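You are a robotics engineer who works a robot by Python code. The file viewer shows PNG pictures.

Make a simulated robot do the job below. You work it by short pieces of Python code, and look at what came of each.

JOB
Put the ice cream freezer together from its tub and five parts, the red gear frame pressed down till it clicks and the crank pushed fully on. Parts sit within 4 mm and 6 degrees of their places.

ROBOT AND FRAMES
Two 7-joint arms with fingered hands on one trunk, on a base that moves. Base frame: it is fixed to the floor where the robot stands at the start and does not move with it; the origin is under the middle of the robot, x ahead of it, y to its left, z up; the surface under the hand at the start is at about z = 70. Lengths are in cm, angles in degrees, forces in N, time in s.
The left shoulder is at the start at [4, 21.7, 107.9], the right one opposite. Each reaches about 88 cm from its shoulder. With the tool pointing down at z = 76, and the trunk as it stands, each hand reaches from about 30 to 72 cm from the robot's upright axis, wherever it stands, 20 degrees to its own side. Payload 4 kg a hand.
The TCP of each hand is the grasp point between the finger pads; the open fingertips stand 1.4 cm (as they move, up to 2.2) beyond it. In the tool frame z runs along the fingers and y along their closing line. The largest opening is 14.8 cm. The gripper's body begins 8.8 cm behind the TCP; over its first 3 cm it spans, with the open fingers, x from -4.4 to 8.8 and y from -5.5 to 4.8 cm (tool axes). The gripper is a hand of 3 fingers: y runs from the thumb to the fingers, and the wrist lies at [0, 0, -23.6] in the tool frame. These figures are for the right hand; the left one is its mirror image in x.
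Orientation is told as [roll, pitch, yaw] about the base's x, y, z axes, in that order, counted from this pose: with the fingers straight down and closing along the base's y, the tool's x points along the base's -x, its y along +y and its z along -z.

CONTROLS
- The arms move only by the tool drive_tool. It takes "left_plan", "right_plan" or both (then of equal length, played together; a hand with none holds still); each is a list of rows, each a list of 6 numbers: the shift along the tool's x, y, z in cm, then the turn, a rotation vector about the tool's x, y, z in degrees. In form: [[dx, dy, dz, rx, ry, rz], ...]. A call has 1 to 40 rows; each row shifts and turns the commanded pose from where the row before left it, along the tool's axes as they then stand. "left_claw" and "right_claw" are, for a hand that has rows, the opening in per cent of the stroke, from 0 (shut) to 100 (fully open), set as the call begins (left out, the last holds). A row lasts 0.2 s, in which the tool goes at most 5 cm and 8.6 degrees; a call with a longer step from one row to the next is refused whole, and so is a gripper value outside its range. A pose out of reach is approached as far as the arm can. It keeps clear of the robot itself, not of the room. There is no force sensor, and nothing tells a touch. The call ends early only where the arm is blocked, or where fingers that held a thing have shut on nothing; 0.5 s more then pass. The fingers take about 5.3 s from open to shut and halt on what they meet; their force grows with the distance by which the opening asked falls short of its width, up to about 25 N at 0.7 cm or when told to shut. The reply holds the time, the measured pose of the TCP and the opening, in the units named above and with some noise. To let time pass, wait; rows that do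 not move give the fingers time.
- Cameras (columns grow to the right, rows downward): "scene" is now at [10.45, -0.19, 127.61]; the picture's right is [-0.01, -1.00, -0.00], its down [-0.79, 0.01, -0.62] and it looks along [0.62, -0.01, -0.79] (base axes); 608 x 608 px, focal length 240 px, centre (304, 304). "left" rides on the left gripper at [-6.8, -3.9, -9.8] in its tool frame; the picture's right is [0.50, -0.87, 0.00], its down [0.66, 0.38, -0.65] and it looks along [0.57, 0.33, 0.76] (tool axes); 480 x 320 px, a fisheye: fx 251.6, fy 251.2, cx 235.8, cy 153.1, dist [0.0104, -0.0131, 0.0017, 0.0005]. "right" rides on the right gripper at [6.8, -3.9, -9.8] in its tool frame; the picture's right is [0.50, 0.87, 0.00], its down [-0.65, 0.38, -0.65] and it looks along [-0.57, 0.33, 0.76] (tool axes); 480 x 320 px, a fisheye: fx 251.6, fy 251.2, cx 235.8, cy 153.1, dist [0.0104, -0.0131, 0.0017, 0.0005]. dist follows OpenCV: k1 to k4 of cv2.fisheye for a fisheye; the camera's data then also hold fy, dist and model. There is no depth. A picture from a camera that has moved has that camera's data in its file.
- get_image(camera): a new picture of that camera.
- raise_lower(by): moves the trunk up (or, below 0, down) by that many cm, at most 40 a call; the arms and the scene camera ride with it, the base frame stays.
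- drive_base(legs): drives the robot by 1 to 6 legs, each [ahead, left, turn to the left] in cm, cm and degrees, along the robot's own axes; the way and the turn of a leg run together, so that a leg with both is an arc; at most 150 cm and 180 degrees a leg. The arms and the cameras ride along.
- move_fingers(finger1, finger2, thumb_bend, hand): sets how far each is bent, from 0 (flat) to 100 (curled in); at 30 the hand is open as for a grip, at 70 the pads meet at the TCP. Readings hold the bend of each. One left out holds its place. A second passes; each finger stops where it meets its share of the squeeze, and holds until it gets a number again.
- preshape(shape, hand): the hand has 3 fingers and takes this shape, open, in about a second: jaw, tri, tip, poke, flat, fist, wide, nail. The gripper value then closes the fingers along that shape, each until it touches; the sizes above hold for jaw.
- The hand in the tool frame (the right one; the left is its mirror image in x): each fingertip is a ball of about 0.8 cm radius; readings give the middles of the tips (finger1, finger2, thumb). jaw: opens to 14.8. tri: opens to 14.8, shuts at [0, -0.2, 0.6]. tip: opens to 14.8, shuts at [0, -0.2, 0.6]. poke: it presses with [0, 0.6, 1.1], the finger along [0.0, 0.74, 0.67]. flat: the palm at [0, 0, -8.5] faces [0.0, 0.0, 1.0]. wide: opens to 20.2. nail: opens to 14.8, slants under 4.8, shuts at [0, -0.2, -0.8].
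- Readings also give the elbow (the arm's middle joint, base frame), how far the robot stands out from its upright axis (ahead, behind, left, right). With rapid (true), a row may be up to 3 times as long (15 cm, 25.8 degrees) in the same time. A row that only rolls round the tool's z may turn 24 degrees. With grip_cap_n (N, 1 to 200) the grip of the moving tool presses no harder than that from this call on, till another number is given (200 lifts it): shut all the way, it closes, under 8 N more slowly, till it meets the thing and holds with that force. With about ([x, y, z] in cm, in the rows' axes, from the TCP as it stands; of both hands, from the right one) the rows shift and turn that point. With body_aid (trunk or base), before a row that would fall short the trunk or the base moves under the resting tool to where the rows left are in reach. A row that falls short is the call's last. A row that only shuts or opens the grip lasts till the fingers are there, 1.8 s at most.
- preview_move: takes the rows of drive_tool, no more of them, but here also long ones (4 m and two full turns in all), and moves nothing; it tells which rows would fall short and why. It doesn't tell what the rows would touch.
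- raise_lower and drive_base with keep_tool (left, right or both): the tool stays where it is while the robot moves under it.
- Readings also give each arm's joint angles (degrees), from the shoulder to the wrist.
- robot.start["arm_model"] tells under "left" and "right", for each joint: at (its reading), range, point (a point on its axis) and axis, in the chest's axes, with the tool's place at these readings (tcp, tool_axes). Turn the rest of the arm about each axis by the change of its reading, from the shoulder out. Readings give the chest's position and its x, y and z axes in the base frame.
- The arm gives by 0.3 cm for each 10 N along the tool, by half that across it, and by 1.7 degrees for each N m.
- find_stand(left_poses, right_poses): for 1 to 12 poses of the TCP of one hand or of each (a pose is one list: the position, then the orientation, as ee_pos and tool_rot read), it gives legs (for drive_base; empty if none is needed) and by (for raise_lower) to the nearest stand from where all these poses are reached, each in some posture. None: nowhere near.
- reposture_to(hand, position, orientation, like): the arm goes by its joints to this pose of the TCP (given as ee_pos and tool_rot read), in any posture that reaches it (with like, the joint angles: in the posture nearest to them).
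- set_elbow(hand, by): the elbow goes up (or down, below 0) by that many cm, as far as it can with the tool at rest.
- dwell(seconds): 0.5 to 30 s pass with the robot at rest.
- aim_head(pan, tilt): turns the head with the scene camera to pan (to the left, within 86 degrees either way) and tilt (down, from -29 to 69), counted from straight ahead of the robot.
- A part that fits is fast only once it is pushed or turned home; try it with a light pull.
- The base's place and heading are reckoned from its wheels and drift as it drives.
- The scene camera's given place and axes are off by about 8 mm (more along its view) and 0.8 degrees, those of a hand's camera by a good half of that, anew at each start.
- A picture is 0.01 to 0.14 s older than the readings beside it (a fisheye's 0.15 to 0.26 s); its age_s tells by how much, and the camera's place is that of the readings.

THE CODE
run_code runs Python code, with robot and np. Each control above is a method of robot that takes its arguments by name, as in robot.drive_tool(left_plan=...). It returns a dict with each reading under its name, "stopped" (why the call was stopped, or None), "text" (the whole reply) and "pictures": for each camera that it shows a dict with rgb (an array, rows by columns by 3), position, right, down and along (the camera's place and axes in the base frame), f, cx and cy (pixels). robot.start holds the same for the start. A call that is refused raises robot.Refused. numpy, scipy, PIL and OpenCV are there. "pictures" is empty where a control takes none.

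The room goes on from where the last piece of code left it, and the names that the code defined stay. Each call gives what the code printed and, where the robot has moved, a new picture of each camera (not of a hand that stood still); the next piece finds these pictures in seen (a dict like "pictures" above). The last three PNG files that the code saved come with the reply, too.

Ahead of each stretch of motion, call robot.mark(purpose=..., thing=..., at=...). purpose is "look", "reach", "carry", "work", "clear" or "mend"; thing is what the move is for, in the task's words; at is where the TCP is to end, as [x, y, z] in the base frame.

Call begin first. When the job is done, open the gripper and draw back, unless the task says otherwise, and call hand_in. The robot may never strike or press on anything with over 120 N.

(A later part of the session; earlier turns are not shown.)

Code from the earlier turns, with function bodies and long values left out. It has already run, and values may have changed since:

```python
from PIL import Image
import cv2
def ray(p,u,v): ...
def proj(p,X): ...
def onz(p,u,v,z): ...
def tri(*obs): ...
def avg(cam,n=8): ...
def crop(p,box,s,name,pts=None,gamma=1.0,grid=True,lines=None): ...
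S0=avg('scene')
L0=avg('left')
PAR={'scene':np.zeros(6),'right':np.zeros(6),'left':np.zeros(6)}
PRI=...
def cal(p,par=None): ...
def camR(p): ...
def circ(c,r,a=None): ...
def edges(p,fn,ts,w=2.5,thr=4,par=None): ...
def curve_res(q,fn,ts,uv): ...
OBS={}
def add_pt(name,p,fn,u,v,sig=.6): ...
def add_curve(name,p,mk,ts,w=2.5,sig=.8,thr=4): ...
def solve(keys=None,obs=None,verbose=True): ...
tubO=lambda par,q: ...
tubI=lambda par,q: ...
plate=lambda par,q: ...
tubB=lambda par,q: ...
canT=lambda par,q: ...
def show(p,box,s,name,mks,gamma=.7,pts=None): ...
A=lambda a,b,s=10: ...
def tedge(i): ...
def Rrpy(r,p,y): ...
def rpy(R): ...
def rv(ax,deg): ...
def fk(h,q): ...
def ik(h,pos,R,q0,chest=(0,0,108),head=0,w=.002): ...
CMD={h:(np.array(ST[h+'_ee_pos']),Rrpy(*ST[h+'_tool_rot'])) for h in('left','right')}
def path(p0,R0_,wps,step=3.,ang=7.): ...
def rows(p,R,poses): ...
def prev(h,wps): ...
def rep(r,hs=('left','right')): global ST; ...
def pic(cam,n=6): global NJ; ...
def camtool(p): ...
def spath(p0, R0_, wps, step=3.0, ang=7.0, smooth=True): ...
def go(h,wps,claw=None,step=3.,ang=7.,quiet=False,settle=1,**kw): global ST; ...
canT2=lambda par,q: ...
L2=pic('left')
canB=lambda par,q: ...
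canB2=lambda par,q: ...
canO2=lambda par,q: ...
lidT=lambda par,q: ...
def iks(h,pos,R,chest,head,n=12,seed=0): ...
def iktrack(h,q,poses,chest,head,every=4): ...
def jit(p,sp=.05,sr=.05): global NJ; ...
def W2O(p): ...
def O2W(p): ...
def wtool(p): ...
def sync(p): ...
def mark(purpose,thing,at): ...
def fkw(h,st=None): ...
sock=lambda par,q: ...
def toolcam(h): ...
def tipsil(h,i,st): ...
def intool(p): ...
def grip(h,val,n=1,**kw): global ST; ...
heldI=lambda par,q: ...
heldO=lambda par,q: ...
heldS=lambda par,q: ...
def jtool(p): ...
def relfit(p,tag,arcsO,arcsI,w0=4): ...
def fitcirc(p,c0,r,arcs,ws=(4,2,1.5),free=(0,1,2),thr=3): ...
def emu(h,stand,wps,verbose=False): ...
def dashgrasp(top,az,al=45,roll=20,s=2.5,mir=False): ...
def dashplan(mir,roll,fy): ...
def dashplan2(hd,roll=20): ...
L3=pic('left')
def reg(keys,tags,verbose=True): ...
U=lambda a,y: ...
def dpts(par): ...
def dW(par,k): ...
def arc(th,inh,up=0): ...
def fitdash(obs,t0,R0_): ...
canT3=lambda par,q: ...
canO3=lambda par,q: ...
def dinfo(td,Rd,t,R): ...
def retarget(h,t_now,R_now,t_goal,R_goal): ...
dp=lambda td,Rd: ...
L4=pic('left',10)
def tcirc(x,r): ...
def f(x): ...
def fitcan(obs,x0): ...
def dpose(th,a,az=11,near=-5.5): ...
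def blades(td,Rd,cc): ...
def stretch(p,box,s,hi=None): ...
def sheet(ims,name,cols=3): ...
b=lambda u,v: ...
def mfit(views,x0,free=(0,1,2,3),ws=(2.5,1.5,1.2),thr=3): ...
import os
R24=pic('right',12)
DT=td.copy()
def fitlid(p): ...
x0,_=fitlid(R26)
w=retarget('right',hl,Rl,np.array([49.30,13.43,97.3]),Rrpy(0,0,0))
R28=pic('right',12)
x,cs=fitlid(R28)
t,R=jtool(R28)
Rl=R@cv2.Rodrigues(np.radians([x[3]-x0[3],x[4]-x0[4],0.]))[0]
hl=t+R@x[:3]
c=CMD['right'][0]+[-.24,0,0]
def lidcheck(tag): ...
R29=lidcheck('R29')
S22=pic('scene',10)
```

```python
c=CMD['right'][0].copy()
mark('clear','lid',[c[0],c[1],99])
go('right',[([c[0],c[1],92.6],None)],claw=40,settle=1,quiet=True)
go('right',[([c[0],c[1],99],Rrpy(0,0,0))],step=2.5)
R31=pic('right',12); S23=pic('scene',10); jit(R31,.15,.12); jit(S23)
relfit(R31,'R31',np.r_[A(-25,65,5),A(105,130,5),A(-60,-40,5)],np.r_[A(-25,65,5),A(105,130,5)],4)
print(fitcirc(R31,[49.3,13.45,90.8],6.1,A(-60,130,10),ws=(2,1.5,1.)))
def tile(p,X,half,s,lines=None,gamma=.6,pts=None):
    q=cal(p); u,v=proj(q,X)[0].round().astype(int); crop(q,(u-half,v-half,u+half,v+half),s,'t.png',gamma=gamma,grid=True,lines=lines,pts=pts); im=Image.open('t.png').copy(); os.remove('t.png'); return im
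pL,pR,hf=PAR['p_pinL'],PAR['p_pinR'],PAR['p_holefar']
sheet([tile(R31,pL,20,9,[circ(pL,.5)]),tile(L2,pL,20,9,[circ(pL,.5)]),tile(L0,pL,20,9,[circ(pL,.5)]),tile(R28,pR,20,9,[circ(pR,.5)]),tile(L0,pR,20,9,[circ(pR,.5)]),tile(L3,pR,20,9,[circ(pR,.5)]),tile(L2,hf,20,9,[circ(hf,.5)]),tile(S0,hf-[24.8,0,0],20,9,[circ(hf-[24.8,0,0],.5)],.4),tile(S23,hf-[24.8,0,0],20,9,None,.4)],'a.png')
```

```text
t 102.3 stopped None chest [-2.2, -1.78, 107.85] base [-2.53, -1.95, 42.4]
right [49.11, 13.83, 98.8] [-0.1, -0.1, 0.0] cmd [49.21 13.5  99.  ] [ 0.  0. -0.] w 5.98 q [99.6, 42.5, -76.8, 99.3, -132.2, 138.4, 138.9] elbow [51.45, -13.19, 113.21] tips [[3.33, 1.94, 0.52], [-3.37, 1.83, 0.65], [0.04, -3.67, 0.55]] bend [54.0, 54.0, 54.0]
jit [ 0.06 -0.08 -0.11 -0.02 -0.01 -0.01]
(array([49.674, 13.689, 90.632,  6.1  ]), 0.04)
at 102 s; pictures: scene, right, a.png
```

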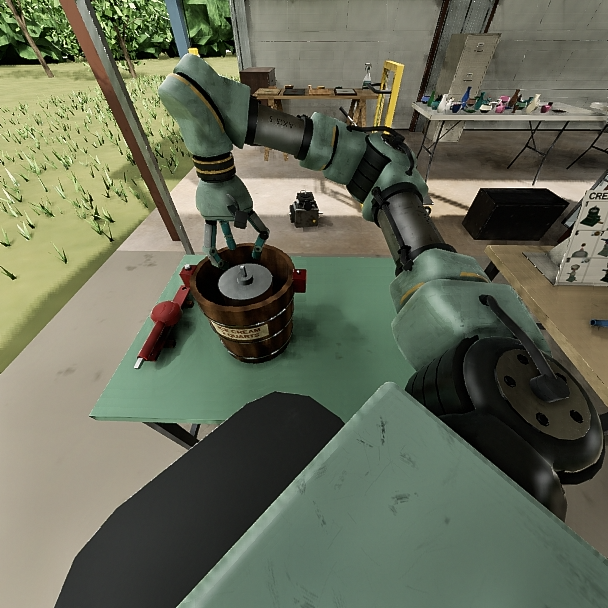

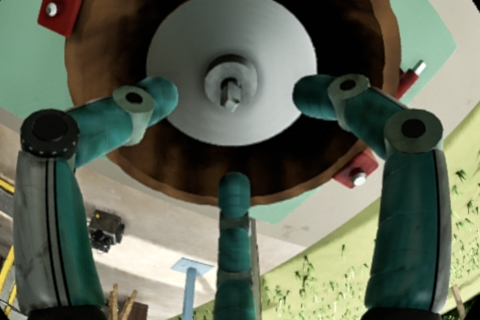

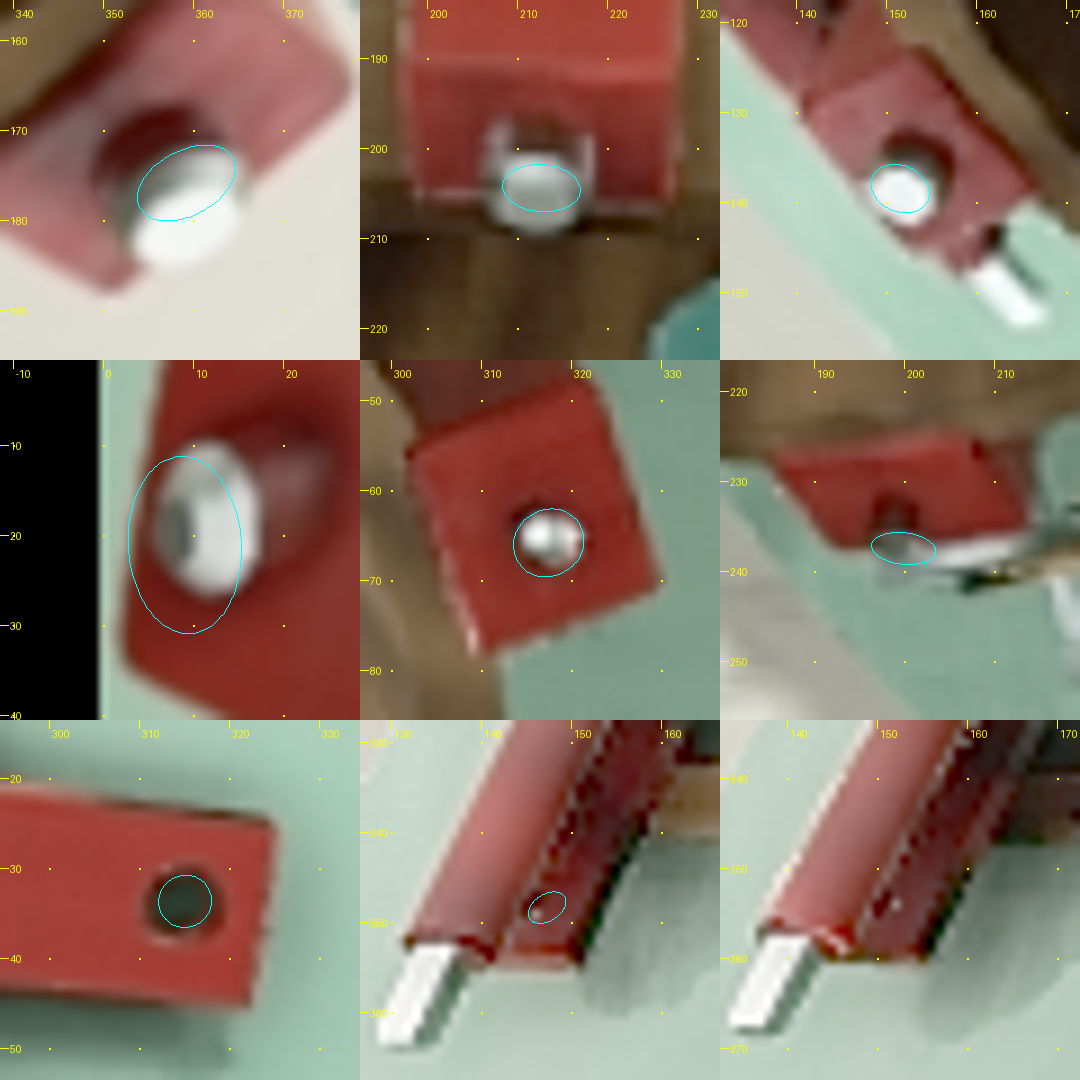

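```python
show(R31,(40,0,420,210),3,'a.png',[tubO,tubI,lambda par,q:(lambda a:circ([49.33,13.45,90.8],6.1,a)),lambda par,q:(lambda a:circ([49.33,13.45,92.2],1.69,a))],gamma=.6,pts=[DT,pL,pR])
show(S23,(180,235,310,320),8,'c.png',[tubO,tubI,lambda par,q:(lambda a:circ([49.33,13.45,90.8],6.1,a))],gamma=.5,pts=[DT,pL,pR])
d=np.abs(S23['f32']/S23['f32'][330:380,310:340].mean()-S22['f32']/S22['f32'][330:380,310:340].mean()).mean(2); Image.fromarray((d[235:370,170:320]*300).clip(0,255).astype(np.uint8)).resize((900,810)).save('b.png')
```

```text
at 102 s; pictures: a.png, c.png, b.png
```

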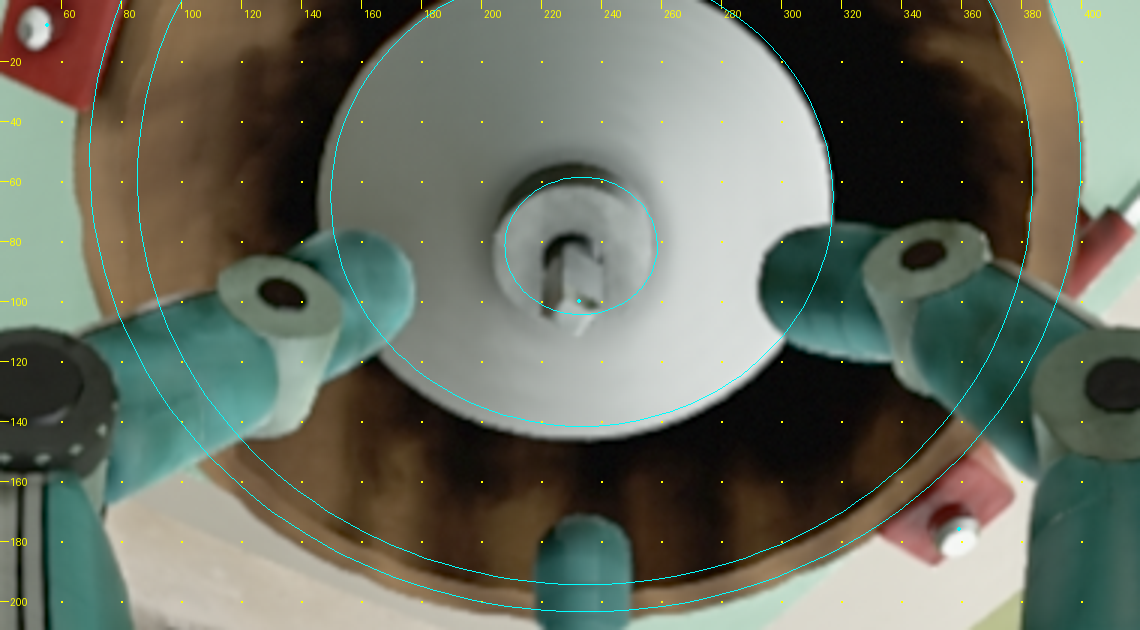

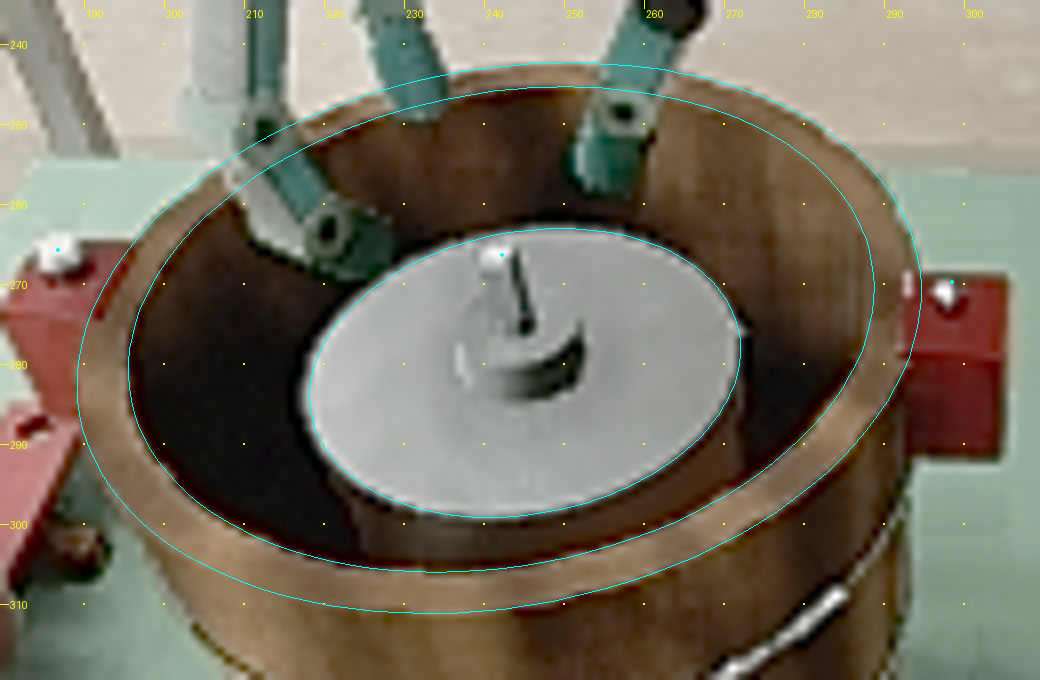

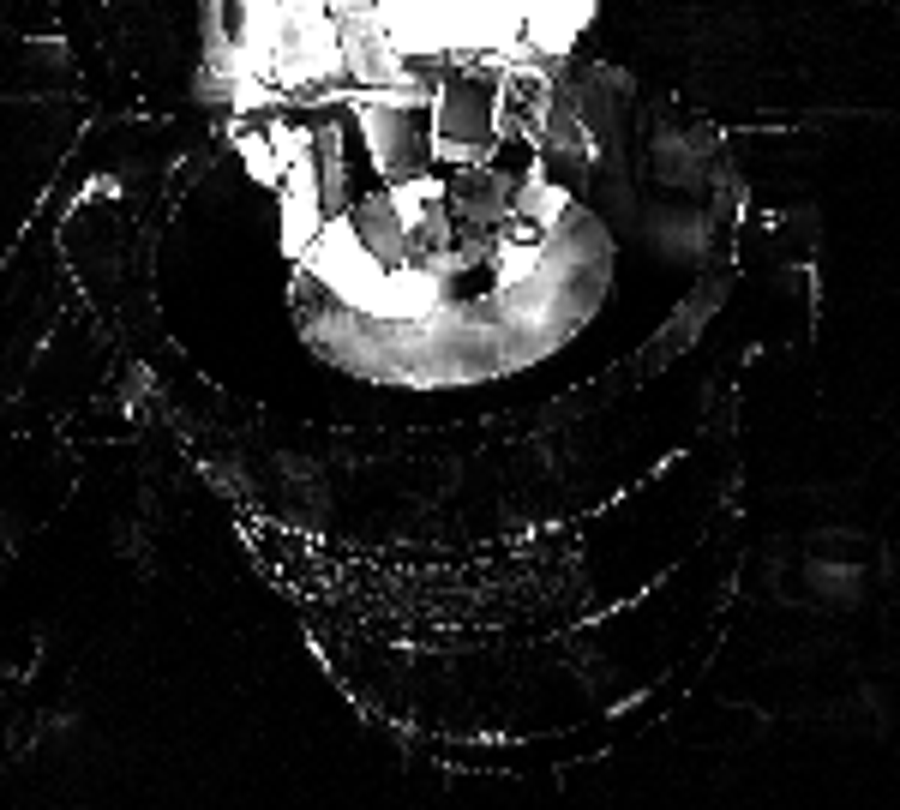

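```python
PAR[R31['jit']][:3]+=[-.25,.05,-.1]
relfit(R31,'R31',np.r_[A(-25,65,5),A(125,150,5),A(-75,-45,5)],np.r_[A(-25,65,5),A(125,150,5)],2.5)
print(fitcirc(R31,[49.3,13.45,90.8],6.1,np.r_[A(-100,-55,5),A(-10,70,5),A(120,160,5)],ws=(2.5,1.5,1.)))
print('dasher top',onz(cal(R31),230.5,104.5,94.74))
print('pinL',tri((cal(R31),359,181),(cal(L2),212,205.3),(cal(L0),151.5,139),(cal(S0),177,257.3),(cal(R24),353,191)))
print('pinR',tri((cal(R28),8,20),(cal(L0),318,66),(cal(L3),199,237),(cal(R31),49,8.5),(cal(S0),295,260.3)))
PAR['dome']=np.array([53.3,40.3,73.8,3.9,2.5])
def domesil(par,q):
    c=par['dome'][:3]; Sc=np.array([par['dome'][3],par['dome'][3],par['dome'][4]]); d=(c-q['position'])/Sc; L=np.linalg.norm(d); d=d/L
    e1=np.array([0,0,1.])-d*d[2]; e1/=np.linalg.norm(e1); e2=np.cross(d,e1); rr=np.sqrt(1-1/L**2)
    return lambda t:c+Sc*(-d/L+rr*(np.cos(np.radians(t))[:,None]*e1+np.sin(np.radians(t))[:,None]*e2))
jit(L4,.15,.15)
sheet([tile(p,PAR['dome'][:3],h,s,[domesil(PAR,cal(p))(A(0,360,5))],.55) for p,h,s in((L2,36,7),(S0,25,10),(L0,25,10),(L4,25,10))],'a.png',2)
crop(L4,(240,165,340,245),10,'b.png',gamma=.55)
```

```text
jit [-0.03  0.07 -0.51  0.01  0.06  0.01]
(array([49.362, 13.472, 90.858,  6.1  ]), 0.06)
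dasher top [49.32694506 13.50461998 94.74      ]
pinL (array([50.04, 25.97, 94.37]), [0.1, 0.03, 0.03, 0.03, 0.09])
pinR (array([48.55,  1.21, 94.42]), [0.06, 0.11, 0.09, 0.07, 0.13])
at 102 s; pictures: a.png, b.png
```

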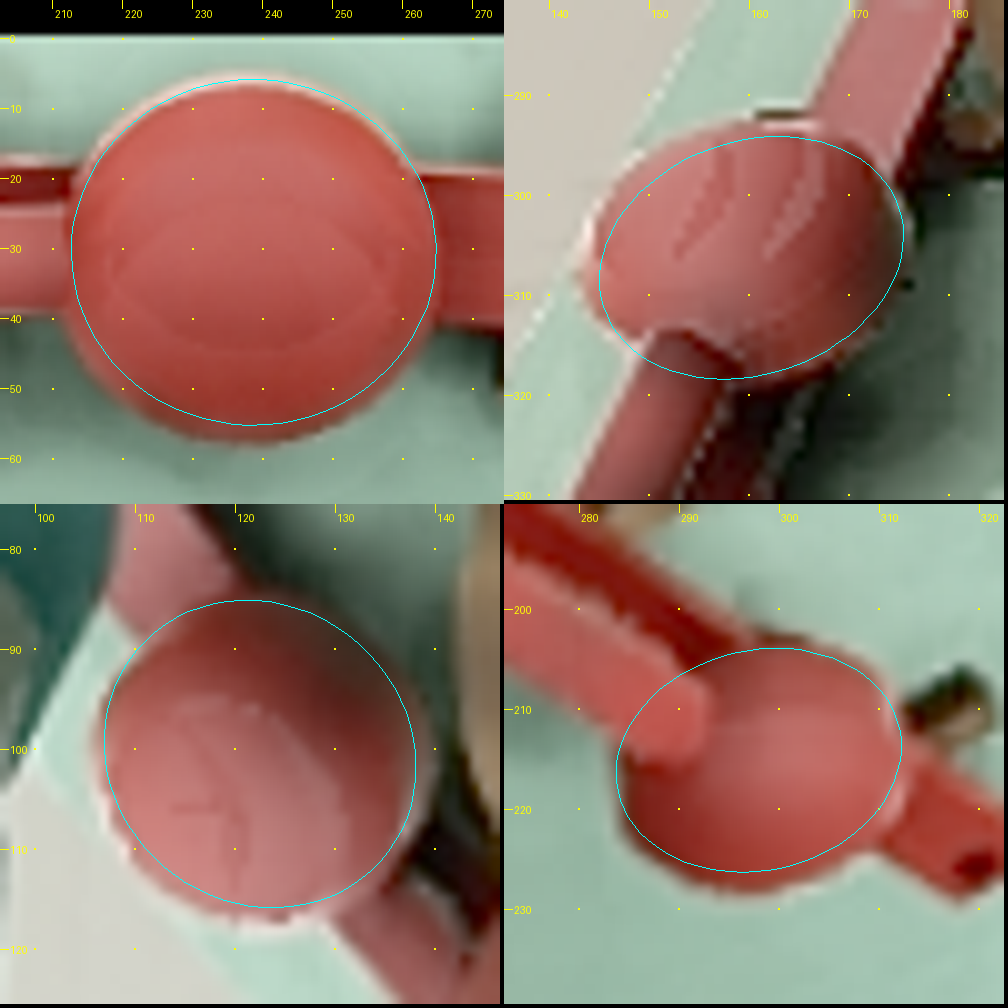

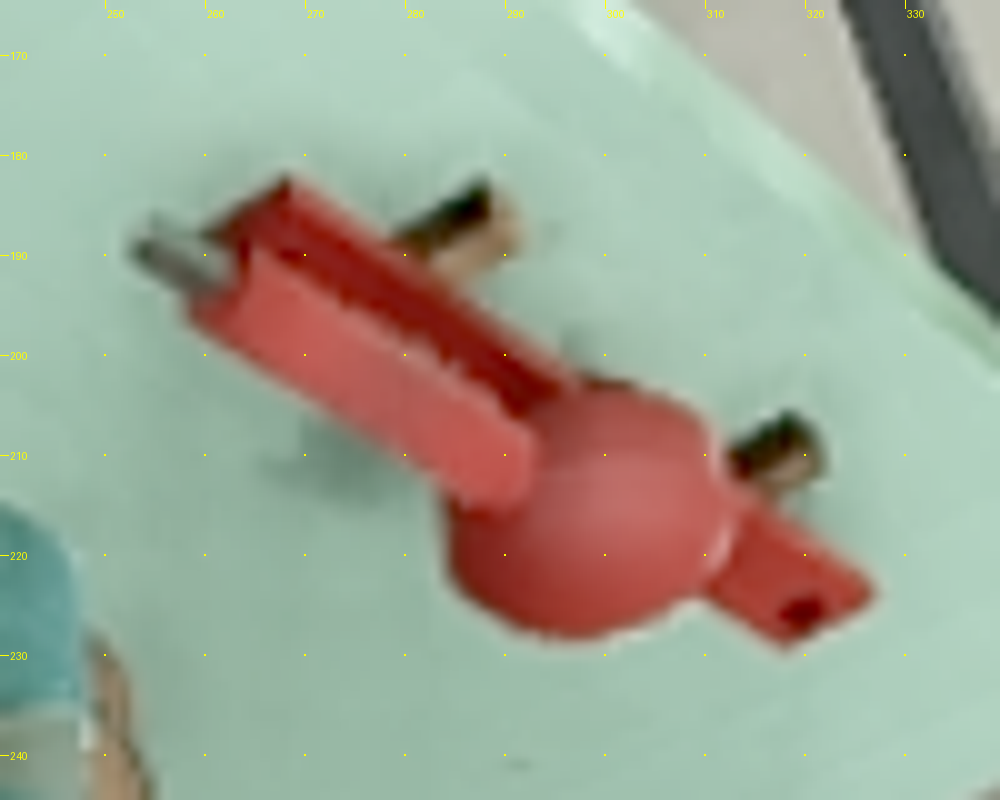

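```python
pL=np.array([50.04,25.97,94.37]); pR=np.array([48.55,1.21,94.42])
PAR['dome']=np.array([53.25,40.25,74.0,4.05,2.8])
PAR['fr']=np.array([0.,72.1,14.0,1.7,74.5,1.1,15.2,17.5]) # az, bar top z, half length, half width, tube z, tube r, tube end, shaft end
def frW(par,v): return np.array([*par['dome'][:2],0])+cv2.Rodrigues(np.radians([0,0,par['fr'][0]]))[0]@np.array(v,float)
def frP(par,k):
    az,zb,hl,hw,zt,rt,te,se=par['fr']
    return frW(par,dict(hole=[12.4,0,zb],fl=[hl,hw,zb],fr=[hl,-hw,zb],nl=[-hl,hw,zb],nr=[-hl,-hw,zb],se=[-se,0,zt],te=[-te,0,zt])[k])
crop(L2,(115,0,335,70),5,'a.png',gamma=.6)
for it,w in enumerate((2.5,1.5)):
    for p,tg in((L2,'L2'),(S0,'S0'),(L0,'L0'),(L4,'L4'),(S23,'S23')): add_curve('fdome_'+tg,p,domesil,A(0,350,10),w)
    for p,tg,o in((L2,'L2',dict(hole=(315,33.7),fl=(325,25),fr=(322.3,45.3),se=(125.7,36.5))),(S0,'S0',dict(hole=(176,279),se=(131,362.7),nr=(150,353.3))),(L0,'L0',dict(hole=(92.5,58),fr=(95,49),fl=(85,59),se=(166,152.3))),(L4,'L4',dict(hole=(319.5,225.7),nl=(268.5,182.7),fl=(327,223.7),fr=(318,229.7),se=(254.5,188.5)))):
        for k,uv in o.items(): add_pt('f%s_%s'%(k,tg),p,lambda par,k=k:frP(par,k),*uv,.7)
    PRI['fr']=(PAR['fr'].copy(),np.ones(8)*2)
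    solve(['dome','fr',L4['jit']],[n for n in OBS if n[0]=='f'],it==1)
sheet([tile(p,PAR['dome'][:3],h,s,[domesil(PAR,cal(p))(A(0,360,5))],.55) for p,h,s in((L2,36,7),(S0,25,10),(L0,25,10),(L4,25,10))],'b.png',2)
```

```text
dome [53.18 40.11 74.12  4.04  3.31] +- [0.02 0.02 0.05 0.02 0.08]
fr [-1.59 72.24 13.88  1.8  74.59  1.1  15.2  17.4 ] +- [0.27 0.12 0.08 0.09 0.14 2.   2.   0.1 ]
{'fhole_L2': 1.45, 'ffl_L2': 0.95, 'ffr_L2': 1.53, 'fse_L2': 1.18, 'fhole_S0': 1.69, 'fhole_L0': 0.69, 'ffl_L0': 1.0, 'fhole_L4': 0.68, 'fnl_L4': 1.35, 'ffr_L4': 0.61}
at 102 s; pictures: a.png, b.png
```

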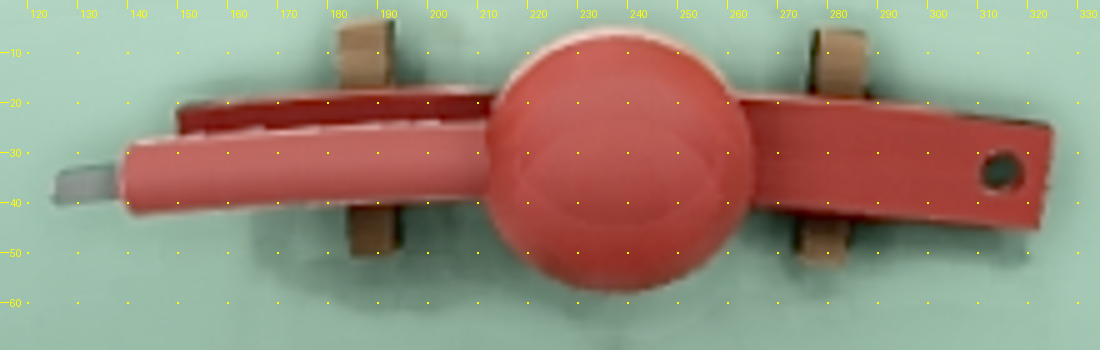

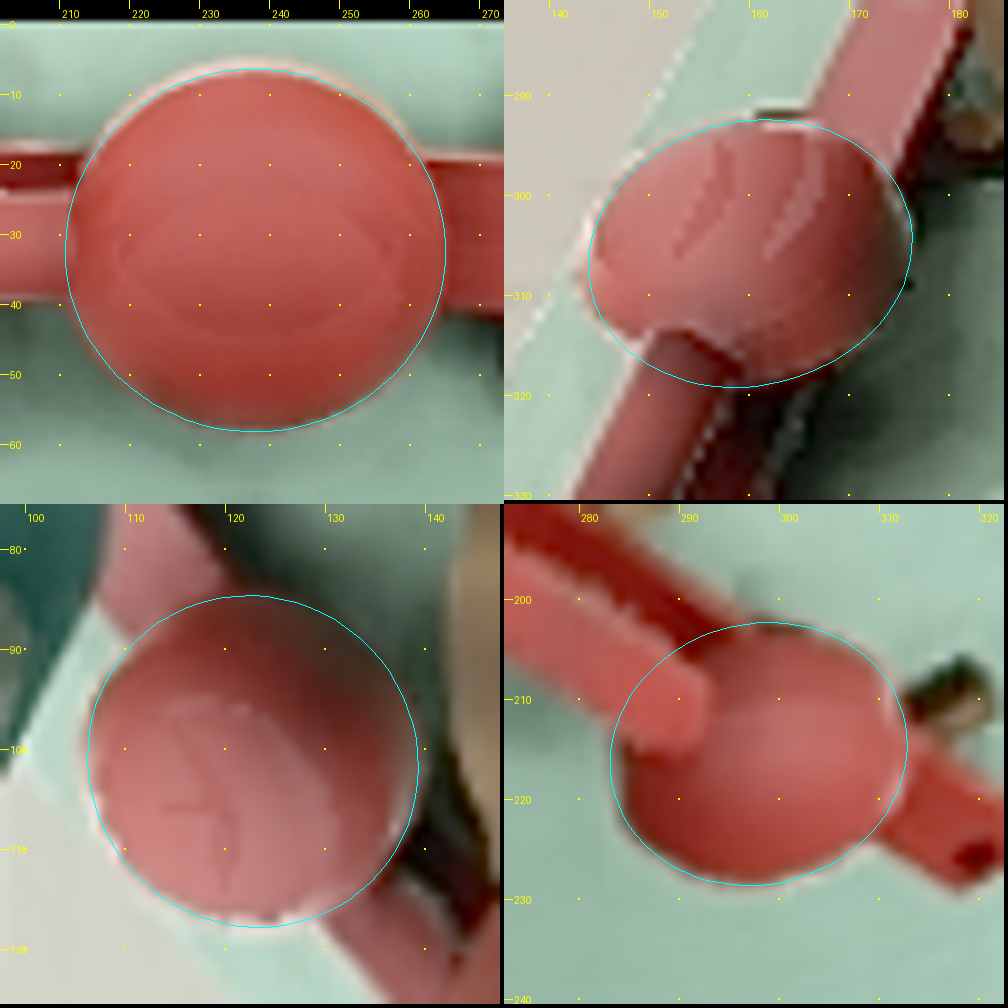

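```python
L5=pic('left',2); sync(L5); sync(R31)
for hd in (0,8):
    st=(-2.5,-2,hd,0)
    print(hd,emu('left',st,[([53.2,40.1,82],Rrpy(0,0,88.4)),([53.2,40.1,74.4],Rrpy(0,0,88.4)),([53.2,40.1,101],Rrpy(0,0,88.4)),([49.3,13.6,101],Rrpy(0,0,176.6)),([49.3,13.6,95],Rrpy(0,0,176.6))]))
    print(hd,emu('right',st,[([50,-48,78],Rrpy(0,0,0)),([50,-48,71.4],Rrpy(0,0,0)),([49,-15,97],Rrpy(0,0,0)),([50,-2,97],Rrpy(0,0,0))]))
```

```text
sync [  9.28  63.81 102.18] [ -0.1   -0.16 162.26]
sync [49.11 13.53 98.84] [-0.15  0.07 -0.07]
0 every row is in reach
0 every row is in reach
8 every row is in reach
8 every row is in reach
at 102 s; pictures: scene
```

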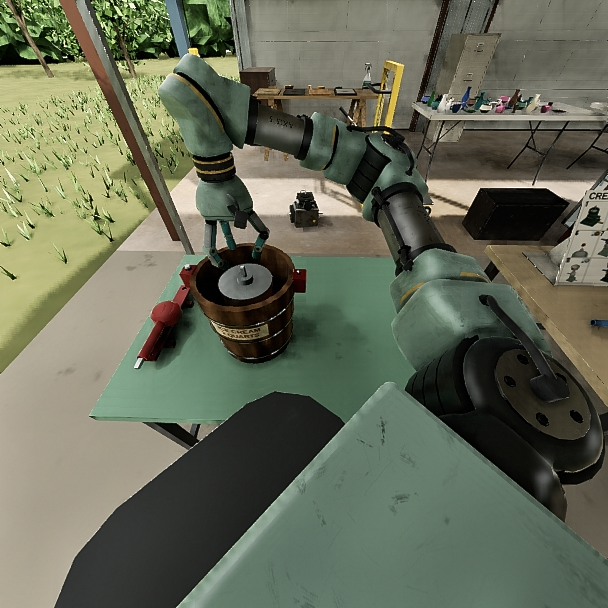

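```python
mark('reach','red gear frame',[53.2,40.1,74.4])
r=robot.drive_base(legs=[[0,0,-40]]); r=robot.aim_head(pan=0,tilt=48); rep(r)
EP=4; PAR['ep4']=PAR['ep3'].copy(); PRI['ep4']=(np.zeros(3),np.array([.5,.5,1.]))
L6=pic('left',8); S24=pic('scene',8); R32=pic('right',8); jit(L6,.15,.12); jit(R32,.15,.12); jit(S24)
def regscene(p,tg,w):
    add_curve('tubO_'+tg,p,tubO,np.r_[A(-70,70)],w); add_curve('tubI_'+tg,p,tubI,A(70,240),w); add_curve('tubB_'+tg,p,tubB,A(150,240),w)
    add_curve('tn_'+tg,p,tedge(0),np.r_[A(28,46,4),A(-50,-38,4)],w+1);add_curve('tf_'+tg,p,tedge(1),np.r_[A(-50,0,5)],w+1);add_curve('tl_'+tg,p,tedge(2),A(28,84,7),w+1)
for it,w in enumerate((2.5,1.5)):
    regscene(S24,'S24',w)
    add_curve('tubO_L6',L6,tubO,np.r_[A(170,240),A(-30,0)],w+1);add_curve('tubB_L6',L6,tubB,A(30,140),w+1); add_curve('fdome_L6',L6,domesil,A(0,350,15),w+1)
    reg(['ep4',L6['jit'],S24['jit']],('L6','S24'),it==1)
sync(L6); sync(R32)
go('left',[([53.18,40.11,81.5],Rrpy(0,0,88.4))],claw=75)
L7=pic('left',10); jit(L7,.15,.12); print(jtool(L7)[0],rpy(jtool(L7)[1]))
FK=['hole','fl','fr','nl','nr','se','te']
show(L7,(0,0,480,200),2,'a.png',[domesil],gamma=.6,pts=[frP(PAR,k) for k in FK])
show(S24,(80,200,330,400),4,'b.png',[domesil,tubO,tubI],gamma=.6,pts=[frP(PAR,k) for k in FK]+[pL,pR])
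```

```text
t 106.0 stopped None chest [-2.08, -1.85, 107.95] base [-2.59, -1.83, 3.1]
left [48.11, 41.71, 102.23] [-0.1, -0.2, 123.2] cmd [  9.28  63.81 102.18] [ -0.1  -0.2 162.3] w 14.77 q [120.6, 50.8, -108.7, 74.5, -117.4, 125.1, 8.2] elbow [21.27, 47.44, 119.76] tips [[-7.08, 4.09, 0.62], [7.09, 4.2, 0.59], [0.04, -8.13, 0.59]] bend [30.0, 30.0, 30.0]
right [47.4, -22.29, 98.78] [-0.2, 0.1, -39.2] cmd [49.11 13.53 98.84] [-0.2  0.1 -0.1] w 5.98 q [99.6, 42.5, -76.8, 99.3, -132.2, 138.4, 138.9] elbow [32.47, -43.88, 113.21] tips [[3.33, 1.94, 0.52], [-3.37, 1.83, 0.65], [0.04, -3.67, 0.55]] bend [54.0, 54.0, 54.0]
ep4 [-0.   -0.09  0.17] +- [0.08 0.1  0.08]
{}
sync [ 48.02  41.85 102.08] [ -0.11  -0.28 123.36]
sync [ 47.42 -22.1   98.84] [ -0.24   0.11 -38.98]
t 108.6 stopped None chest [-2.07, -1.85, 107.95] base [-2.59, -1.83, 3.1]
left [52.96, 39.93, 81.49] [-0.1, 0.0, 88.1] cmd [53.18 40.11 81.5 ] [ 0.   0.  88.4] w 11.1 q [94.5, 47.5, -104.3, 71.2, -112.9, 96.5, -11.5] elbow [25.99, 46.18, 109.13] tips [[-5.51, 3.25, 0.64], [5.54, 3.2, 0.55], [0.03, -6.38, 0.53]] bend [40.0, 40.0, 40.0]
[52.87566174 40.05577791 81.35023294] [-0.03408864 -0.06280924 88.29187898]
at 109 s; pictures: scene, right, left, a.png, b.png
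```

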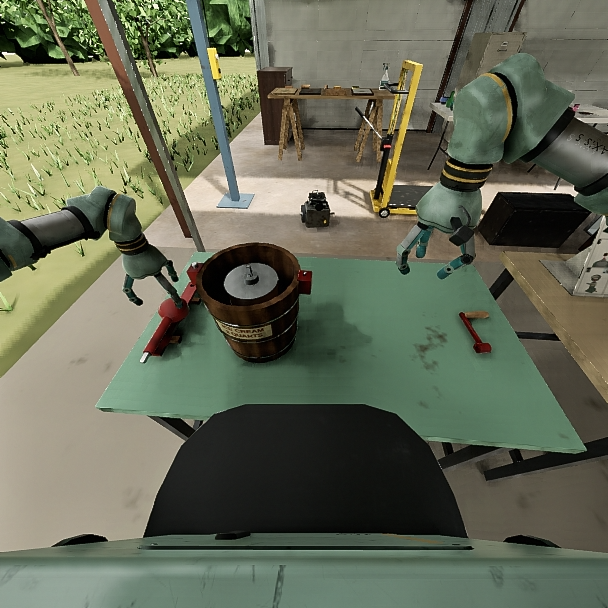

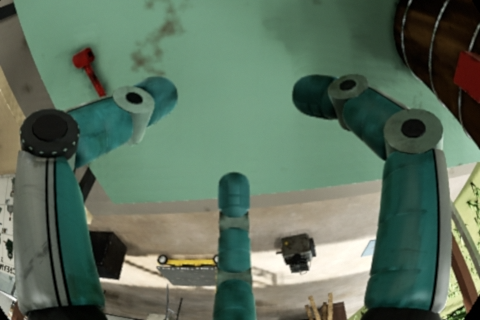

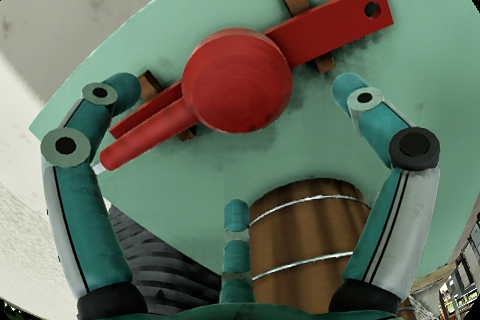

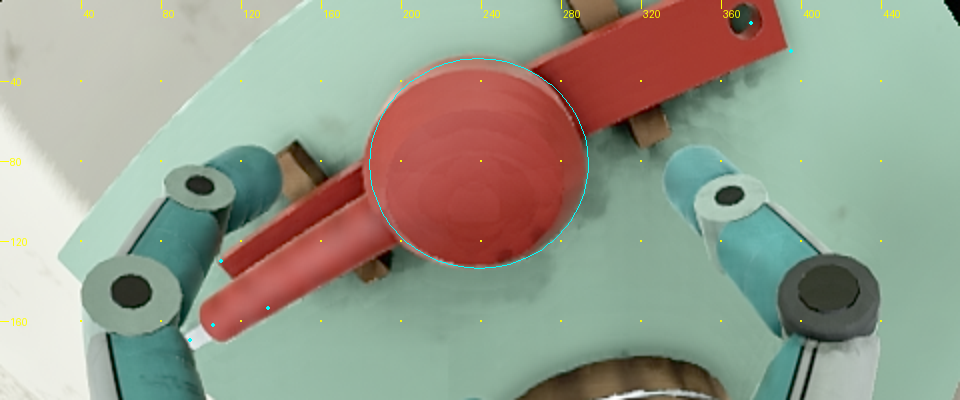

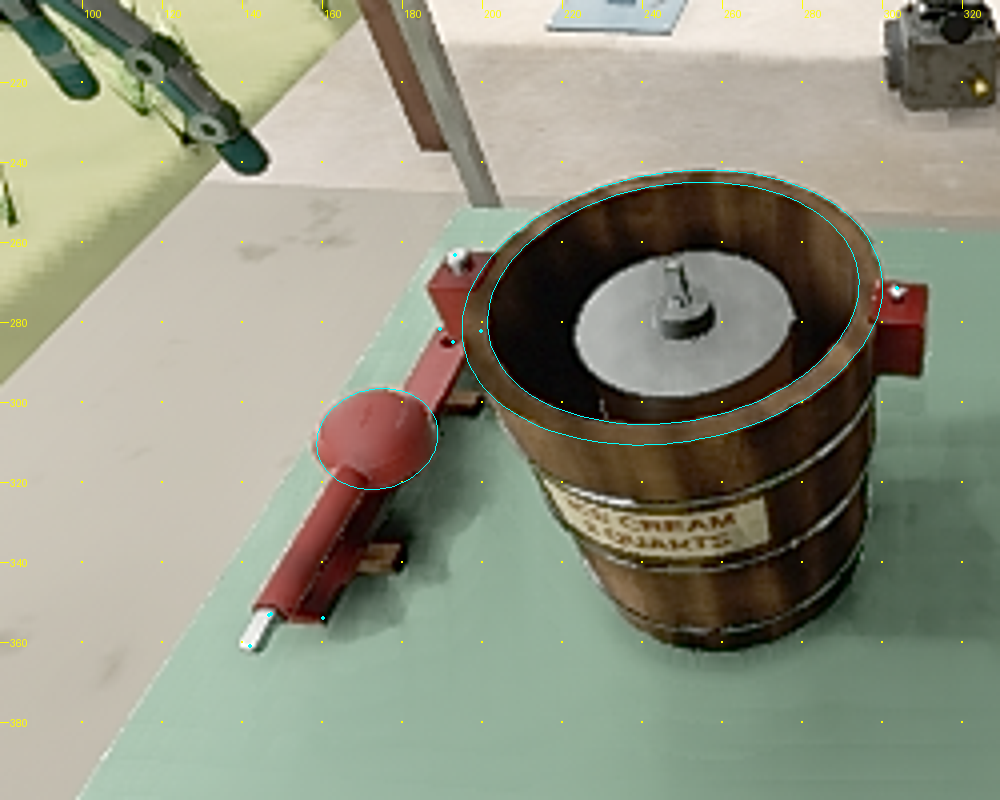

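```python
crop(L7,(85,10,300,185),5,'a.png',gamma=.8); crop(L7,(255,0,405,80),7,'b.png',gamma=.7)
S25=pic('scene',12); jit(S25)
sheet([stretch(S25,(150,290,195,330),11,200),stretch(L6,(235,0,300,62),7,220),stretch(L4,(275,195,320,235),11,200),stretch(S23,(143,294,188,334),11,200)],'c.png',2)
```

```text
at 109 s; pictures: a.png, b.png, c.png
```

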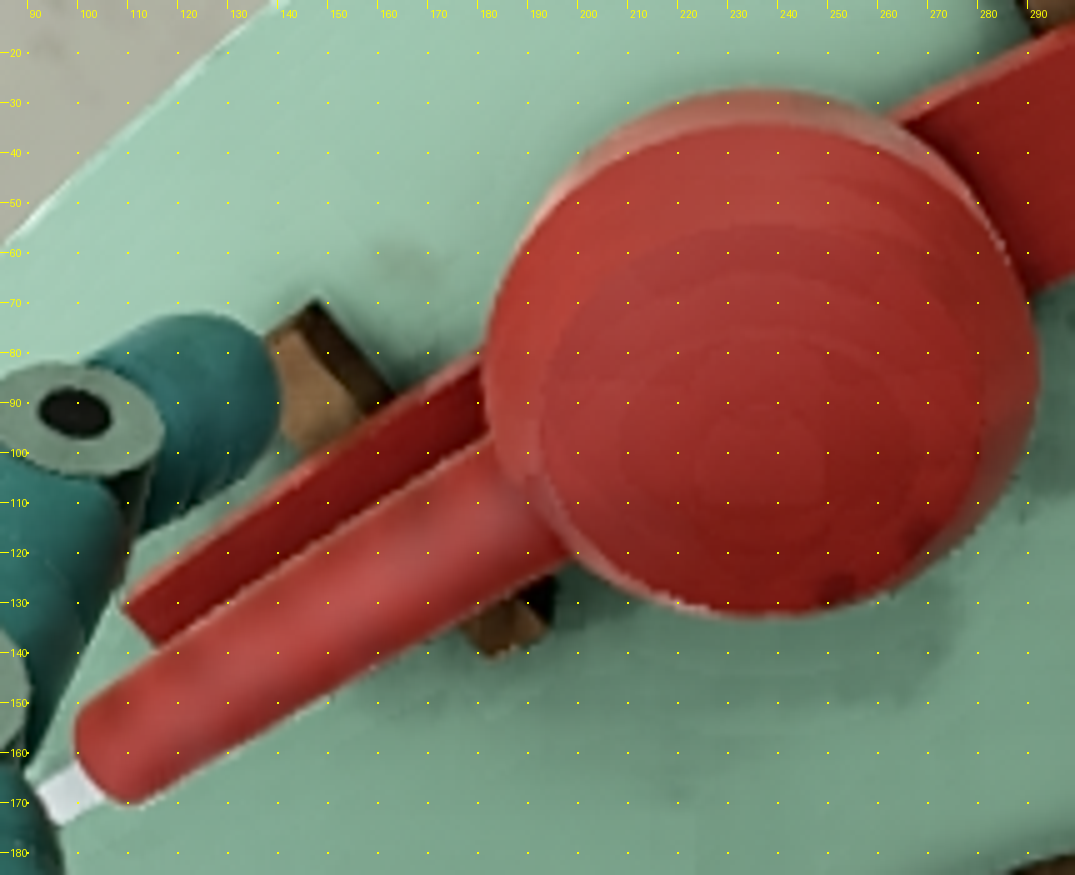

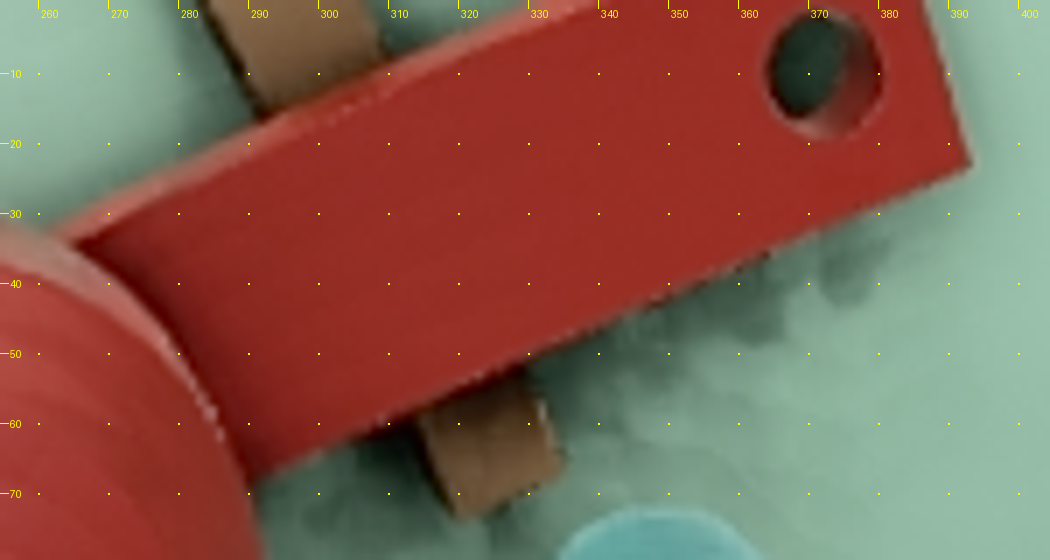

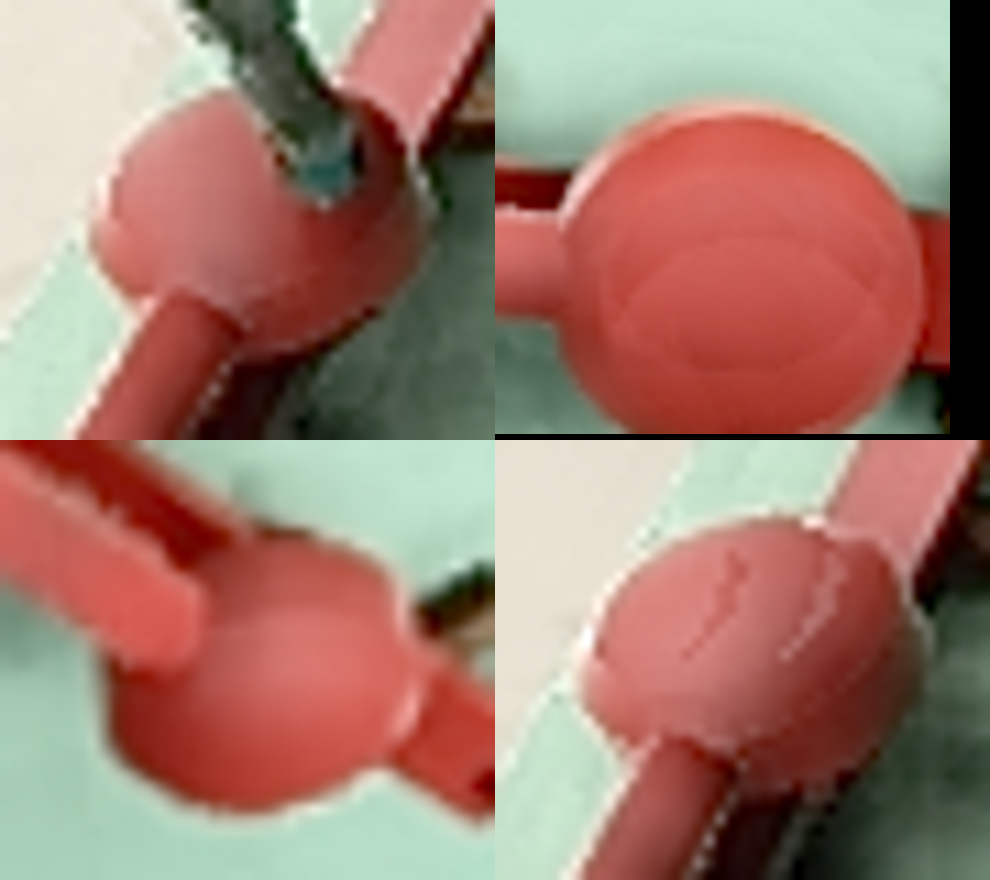

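```python
PAR['fp']=np.array([53.15,40.25,72.2,0,0,-1.2]); PAR['fg']=np.array([13.9,1.8,4.1,2.4,2.4,1.15,15.0,17.4,.75]) # hl hw housing r,h tube z,r tube end, shaft end, hole r
PRI['fg']=(PAR['fg'].copy(),np.ones(9)); PRI['fp']=(PAR['fp'].copy(),np.array([2,2,1,.05,.05,3]))
def fpose(par,key): x=par[key]; return x[:3],cv2.Rodrigues(np.radians([x[3],x[4],0.]))[0]@cv2.Rodrigues(np.radians([0,0,x[5]]))[0]
def fcurve(name,key='fp'):
    def mk(par,q):
        t,R=fpose(par,key); hl,hw,hr,hh,tz,tr,te,se,orad=par['fg']; W=lambda X:X@R.T+t; c=R.T@(q['position']-t)
        ln=lambda y,z:(lambda s:W(np.stack([s,y+0*s,z+0*s],1)))
        if name=='hole': return lambda a:W(circ([12.4,0,0],orad,a))
        if name=='hT': return lambda a:W(circ([0,0,hh],hr,a))
        if name=='hB': return lambda a:W(circ([0,0,0],hr,a))
        if name=='eL': return ln(hw,0)
        if name=='eR': return ln(-hw,0)
        if name=='eF': return lambda s:W(np.stack([hl+0*s,s,0*s],1))
        if name=='eN': return lambda s:W(np.stack([-hl+0*s,s,0*s],1))
        if name=='tE': return lambda a:W(np.stack([-te+0*a,tr*np.cos(np.radians(a)),tz+tr*np.sin(np.radians(a))],1))
        if name in('tL','tR'):
            a=np.arctan2(c[2]-tz,c[1])+(-1 if name=='tL' else 1)*np.arccos(tr/np.hypot(c[1],c[2]-tz)); return ln(tr*np.cos(a),tz+tr*np.sin(a))
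    return mk
FV=[(L7,'L7',dict(hole=A(0,330,30),hT=A(10,130,15),hB=A(45,100,10),eR=A(7.8,13.4,.8),eF=A(-1.4,.6,.5),tL=A(-14,-5,1.5),tR=A(-14,-5,1.5),tE=A(30,150,30),eN=A(.8,1.5,.35))),
(L2,'L2',dict(hole=A(0,315,45),hT=A(40,140,25),eR=A(8.5,13.4,1.2),eF=A(-1.4,1.4,.7),tR=A(-14,-5,1.5),tE=A(30,150,40),eN=A(1.,1.5,.5))),
(S24,'S24',dict(hole=A(0,315,60),eL=A(7,13,1.5),tL=A(-14,-6,1.5),hB=A(230,290,20))),
(L4,'L4',dict(hole=A(0,315,60),eR=A(8,13,1.2),eF=A(-1.4,1.4,.7),tR=A(-14,-6,1.5),hB=A(90,140,25))),
(L0,'L0',dict(eF=A(-1.4,1.4,.7),hB=A(260,320,20)))]
for it,w in enumerate((3,2,1.5)):
    for p,tg,o in FV:
        for k,ts in o.items(): add_curve('F%s_%s'%(k,tg),p,fcurve(k),ts,w if p is L7 else 1.3)
    solve(['fp','fg',L7['jit'],L4['jit']],[n for n in OBS if n[0]=='F'],it==2)
print(PAR[L7['jit']].round(2))
def flines(p,key='fp'):
    q=cal(p); g=PAR['fg']; r=dict(hole=A(0,360),hT=A(0,360),eL=A(-g[0],g[0],g[0]/10),eR=A(-g[0],g[0],g[0]/10),eF=A(-g[1],g[1],g[1]/2),eN=A(-g[1],g[1],g[1]/2),tL=A(-g[6],-4,1),tR=A(-g[6],-4,1),tE=A(0,360))
    return [fcurve(k,key)(PAR,q)(v) for k,v in r.items()]
crop(cal(L7),(80,0,400,185),3,'a.png',gamma=.7,lines=flines(L7)); crop(cal(S24),(130,270,210,370),9,'b.png',gamma=.7,lines=flines(S24))
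```

```text
fp [53.17 40.25 72.23 -0.    0.   -1.25] +- [0.04 0.03 0.07 0.05 0.05 0.13]
fg [13.97  1.81  4.01  0.9   1.97  1.19 14.86 17.4   0.75] +- [0.04 0.04 0.04 0.25 0.1  0.02 0.09 1.   0.02]
{'FhB_S24': 1.2, 'FhT_L2': 0.98}
[ 0.15  0.04  0.02  0.   -0.07 -0.01]
at 109 s; pictures: a.png, b.png
```

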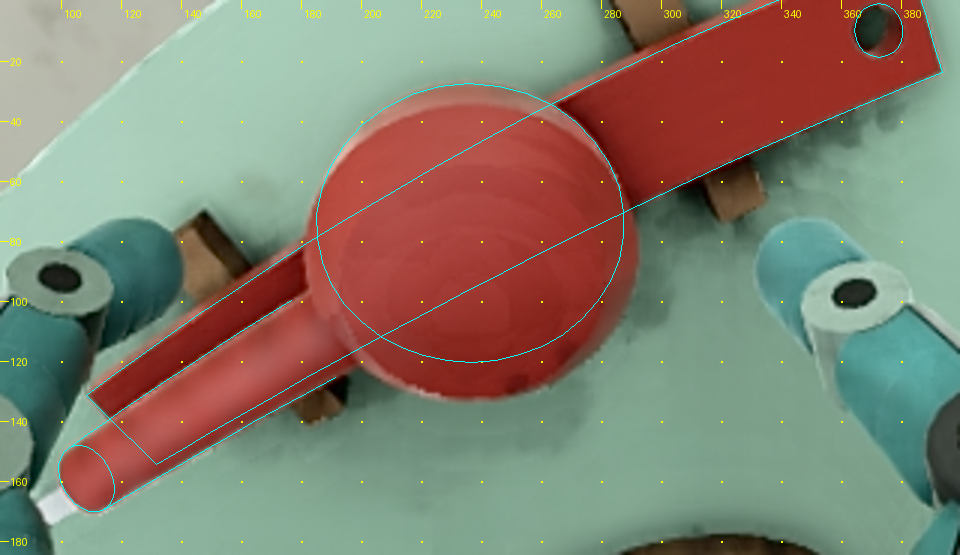

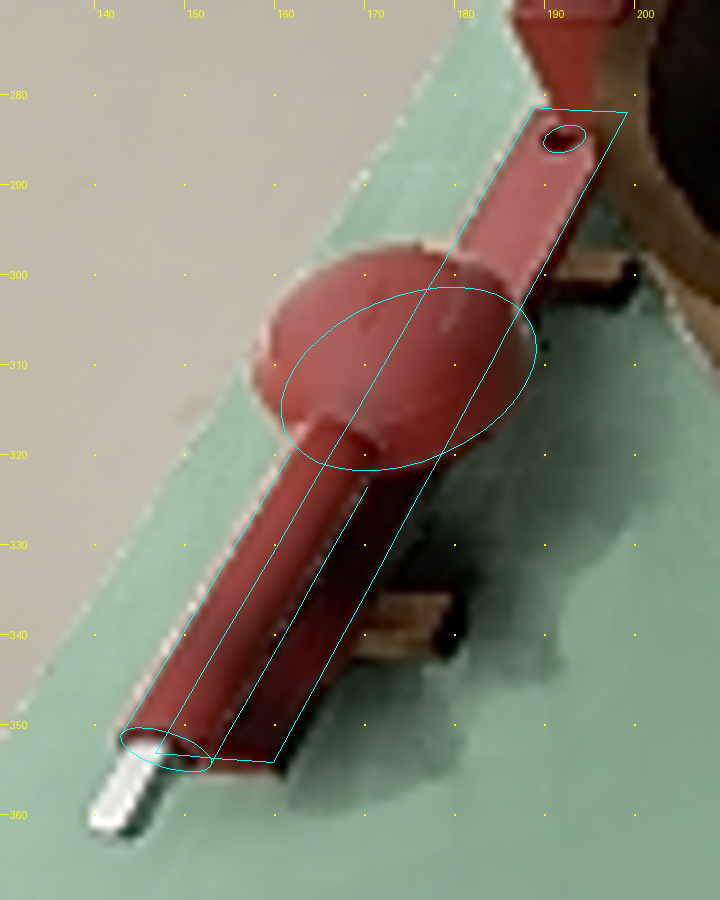

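```python
PAR['fg'][2:4]=[3.95,2.3]
for it,w in enumerate((2,1.5)):
    for p,tg,o in FV:
        for k,ts in o.items(): add_curve('F%s_%s'%(k,tg),p,fcurve(k),np.r_[ts,A(-60,-30,15),150] if (k=='hT' and p is L7) else ts,w if p is L7 else 1.2)
    solve(['fp','fg',L7['jit'],L4['jit']],[n for n in OBS if n[0]=='F'],it==1)
t,R=jtool(L7); w=retarget('left',t,R,np.array([*PAR['fp'][:2],PAR['fp'][2]+1.2+.55]),Rrpy(0,0,90+PAR['fp'][5]))
go('left',[w],step=2,settle=0,claw=68)
grip('left',0,2)
L8=pic('left',10); jit(L8,.15,.12); PAR[L8['jit']][:]=PAR[L7['jit']]
crop(cal(L8),(0,0,480,320),2,'a.png',gamma=.7,lines=flines(L8))
```

```text
fp [53.18 40.25 72.28 -0.   -0.   -1.23] +- [0.04 0.03 0.07 0.05 0.05 0.13]
fg [13.95  1.79  3.9   2.34  1.89  1.2  14.87 17.4   0.75] +- [0.04 0.04 0.03 0.17 0.1  0.02 0.09 1.   0.02]
{'FhB_S24': 0.8, 'FhB_L4': 0.65, 'FhB_L0': 0.62}
t 110.3 stopped None chest [-2.06, -1.86, 107.95] base [-2.59, -1.83, 3.1]
left [53.35, 39.9, 74.14] [0.1, 0.1, 88.6] cmd [53.29 40.25 74.16] [ 0.1  0.1 88.9] w 9.96 q [85.7, 45.3, -102.7, 66.5, -112.4, 88.5, -9.4] elbow [27.11, 45.39, 105.26] tips [[-5.13, 2.99, 0.68], [5.0, 2.97, 0.6], [-0.03, -5.81, 0.61]] bend [43.0, 43.0, 44.0]
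t 112.5 stopped None chest [-2.07, -1.85, 107.95] base [-2.59, -1.83, 3.1]
left [53.35, 39.99, 74.01] [0.2, 0.0, 88.6] cmd [53.29 40.25 74.16] [ 0.1  0.1 88.9] w 7.32 q [85.7, 45.3, -102.8, 66.6, -112.5, 88.5, -9.4] elbow [26.95, 45.45, 105.09] tips [[-3.97, 2.21, 0.44], [3.7, 1.91, 0.63], [0.04, -4.63, 0.47]] bend [50.0, 52.0, 49.0]
at 113 s; pictures: scene, left, a.png
```

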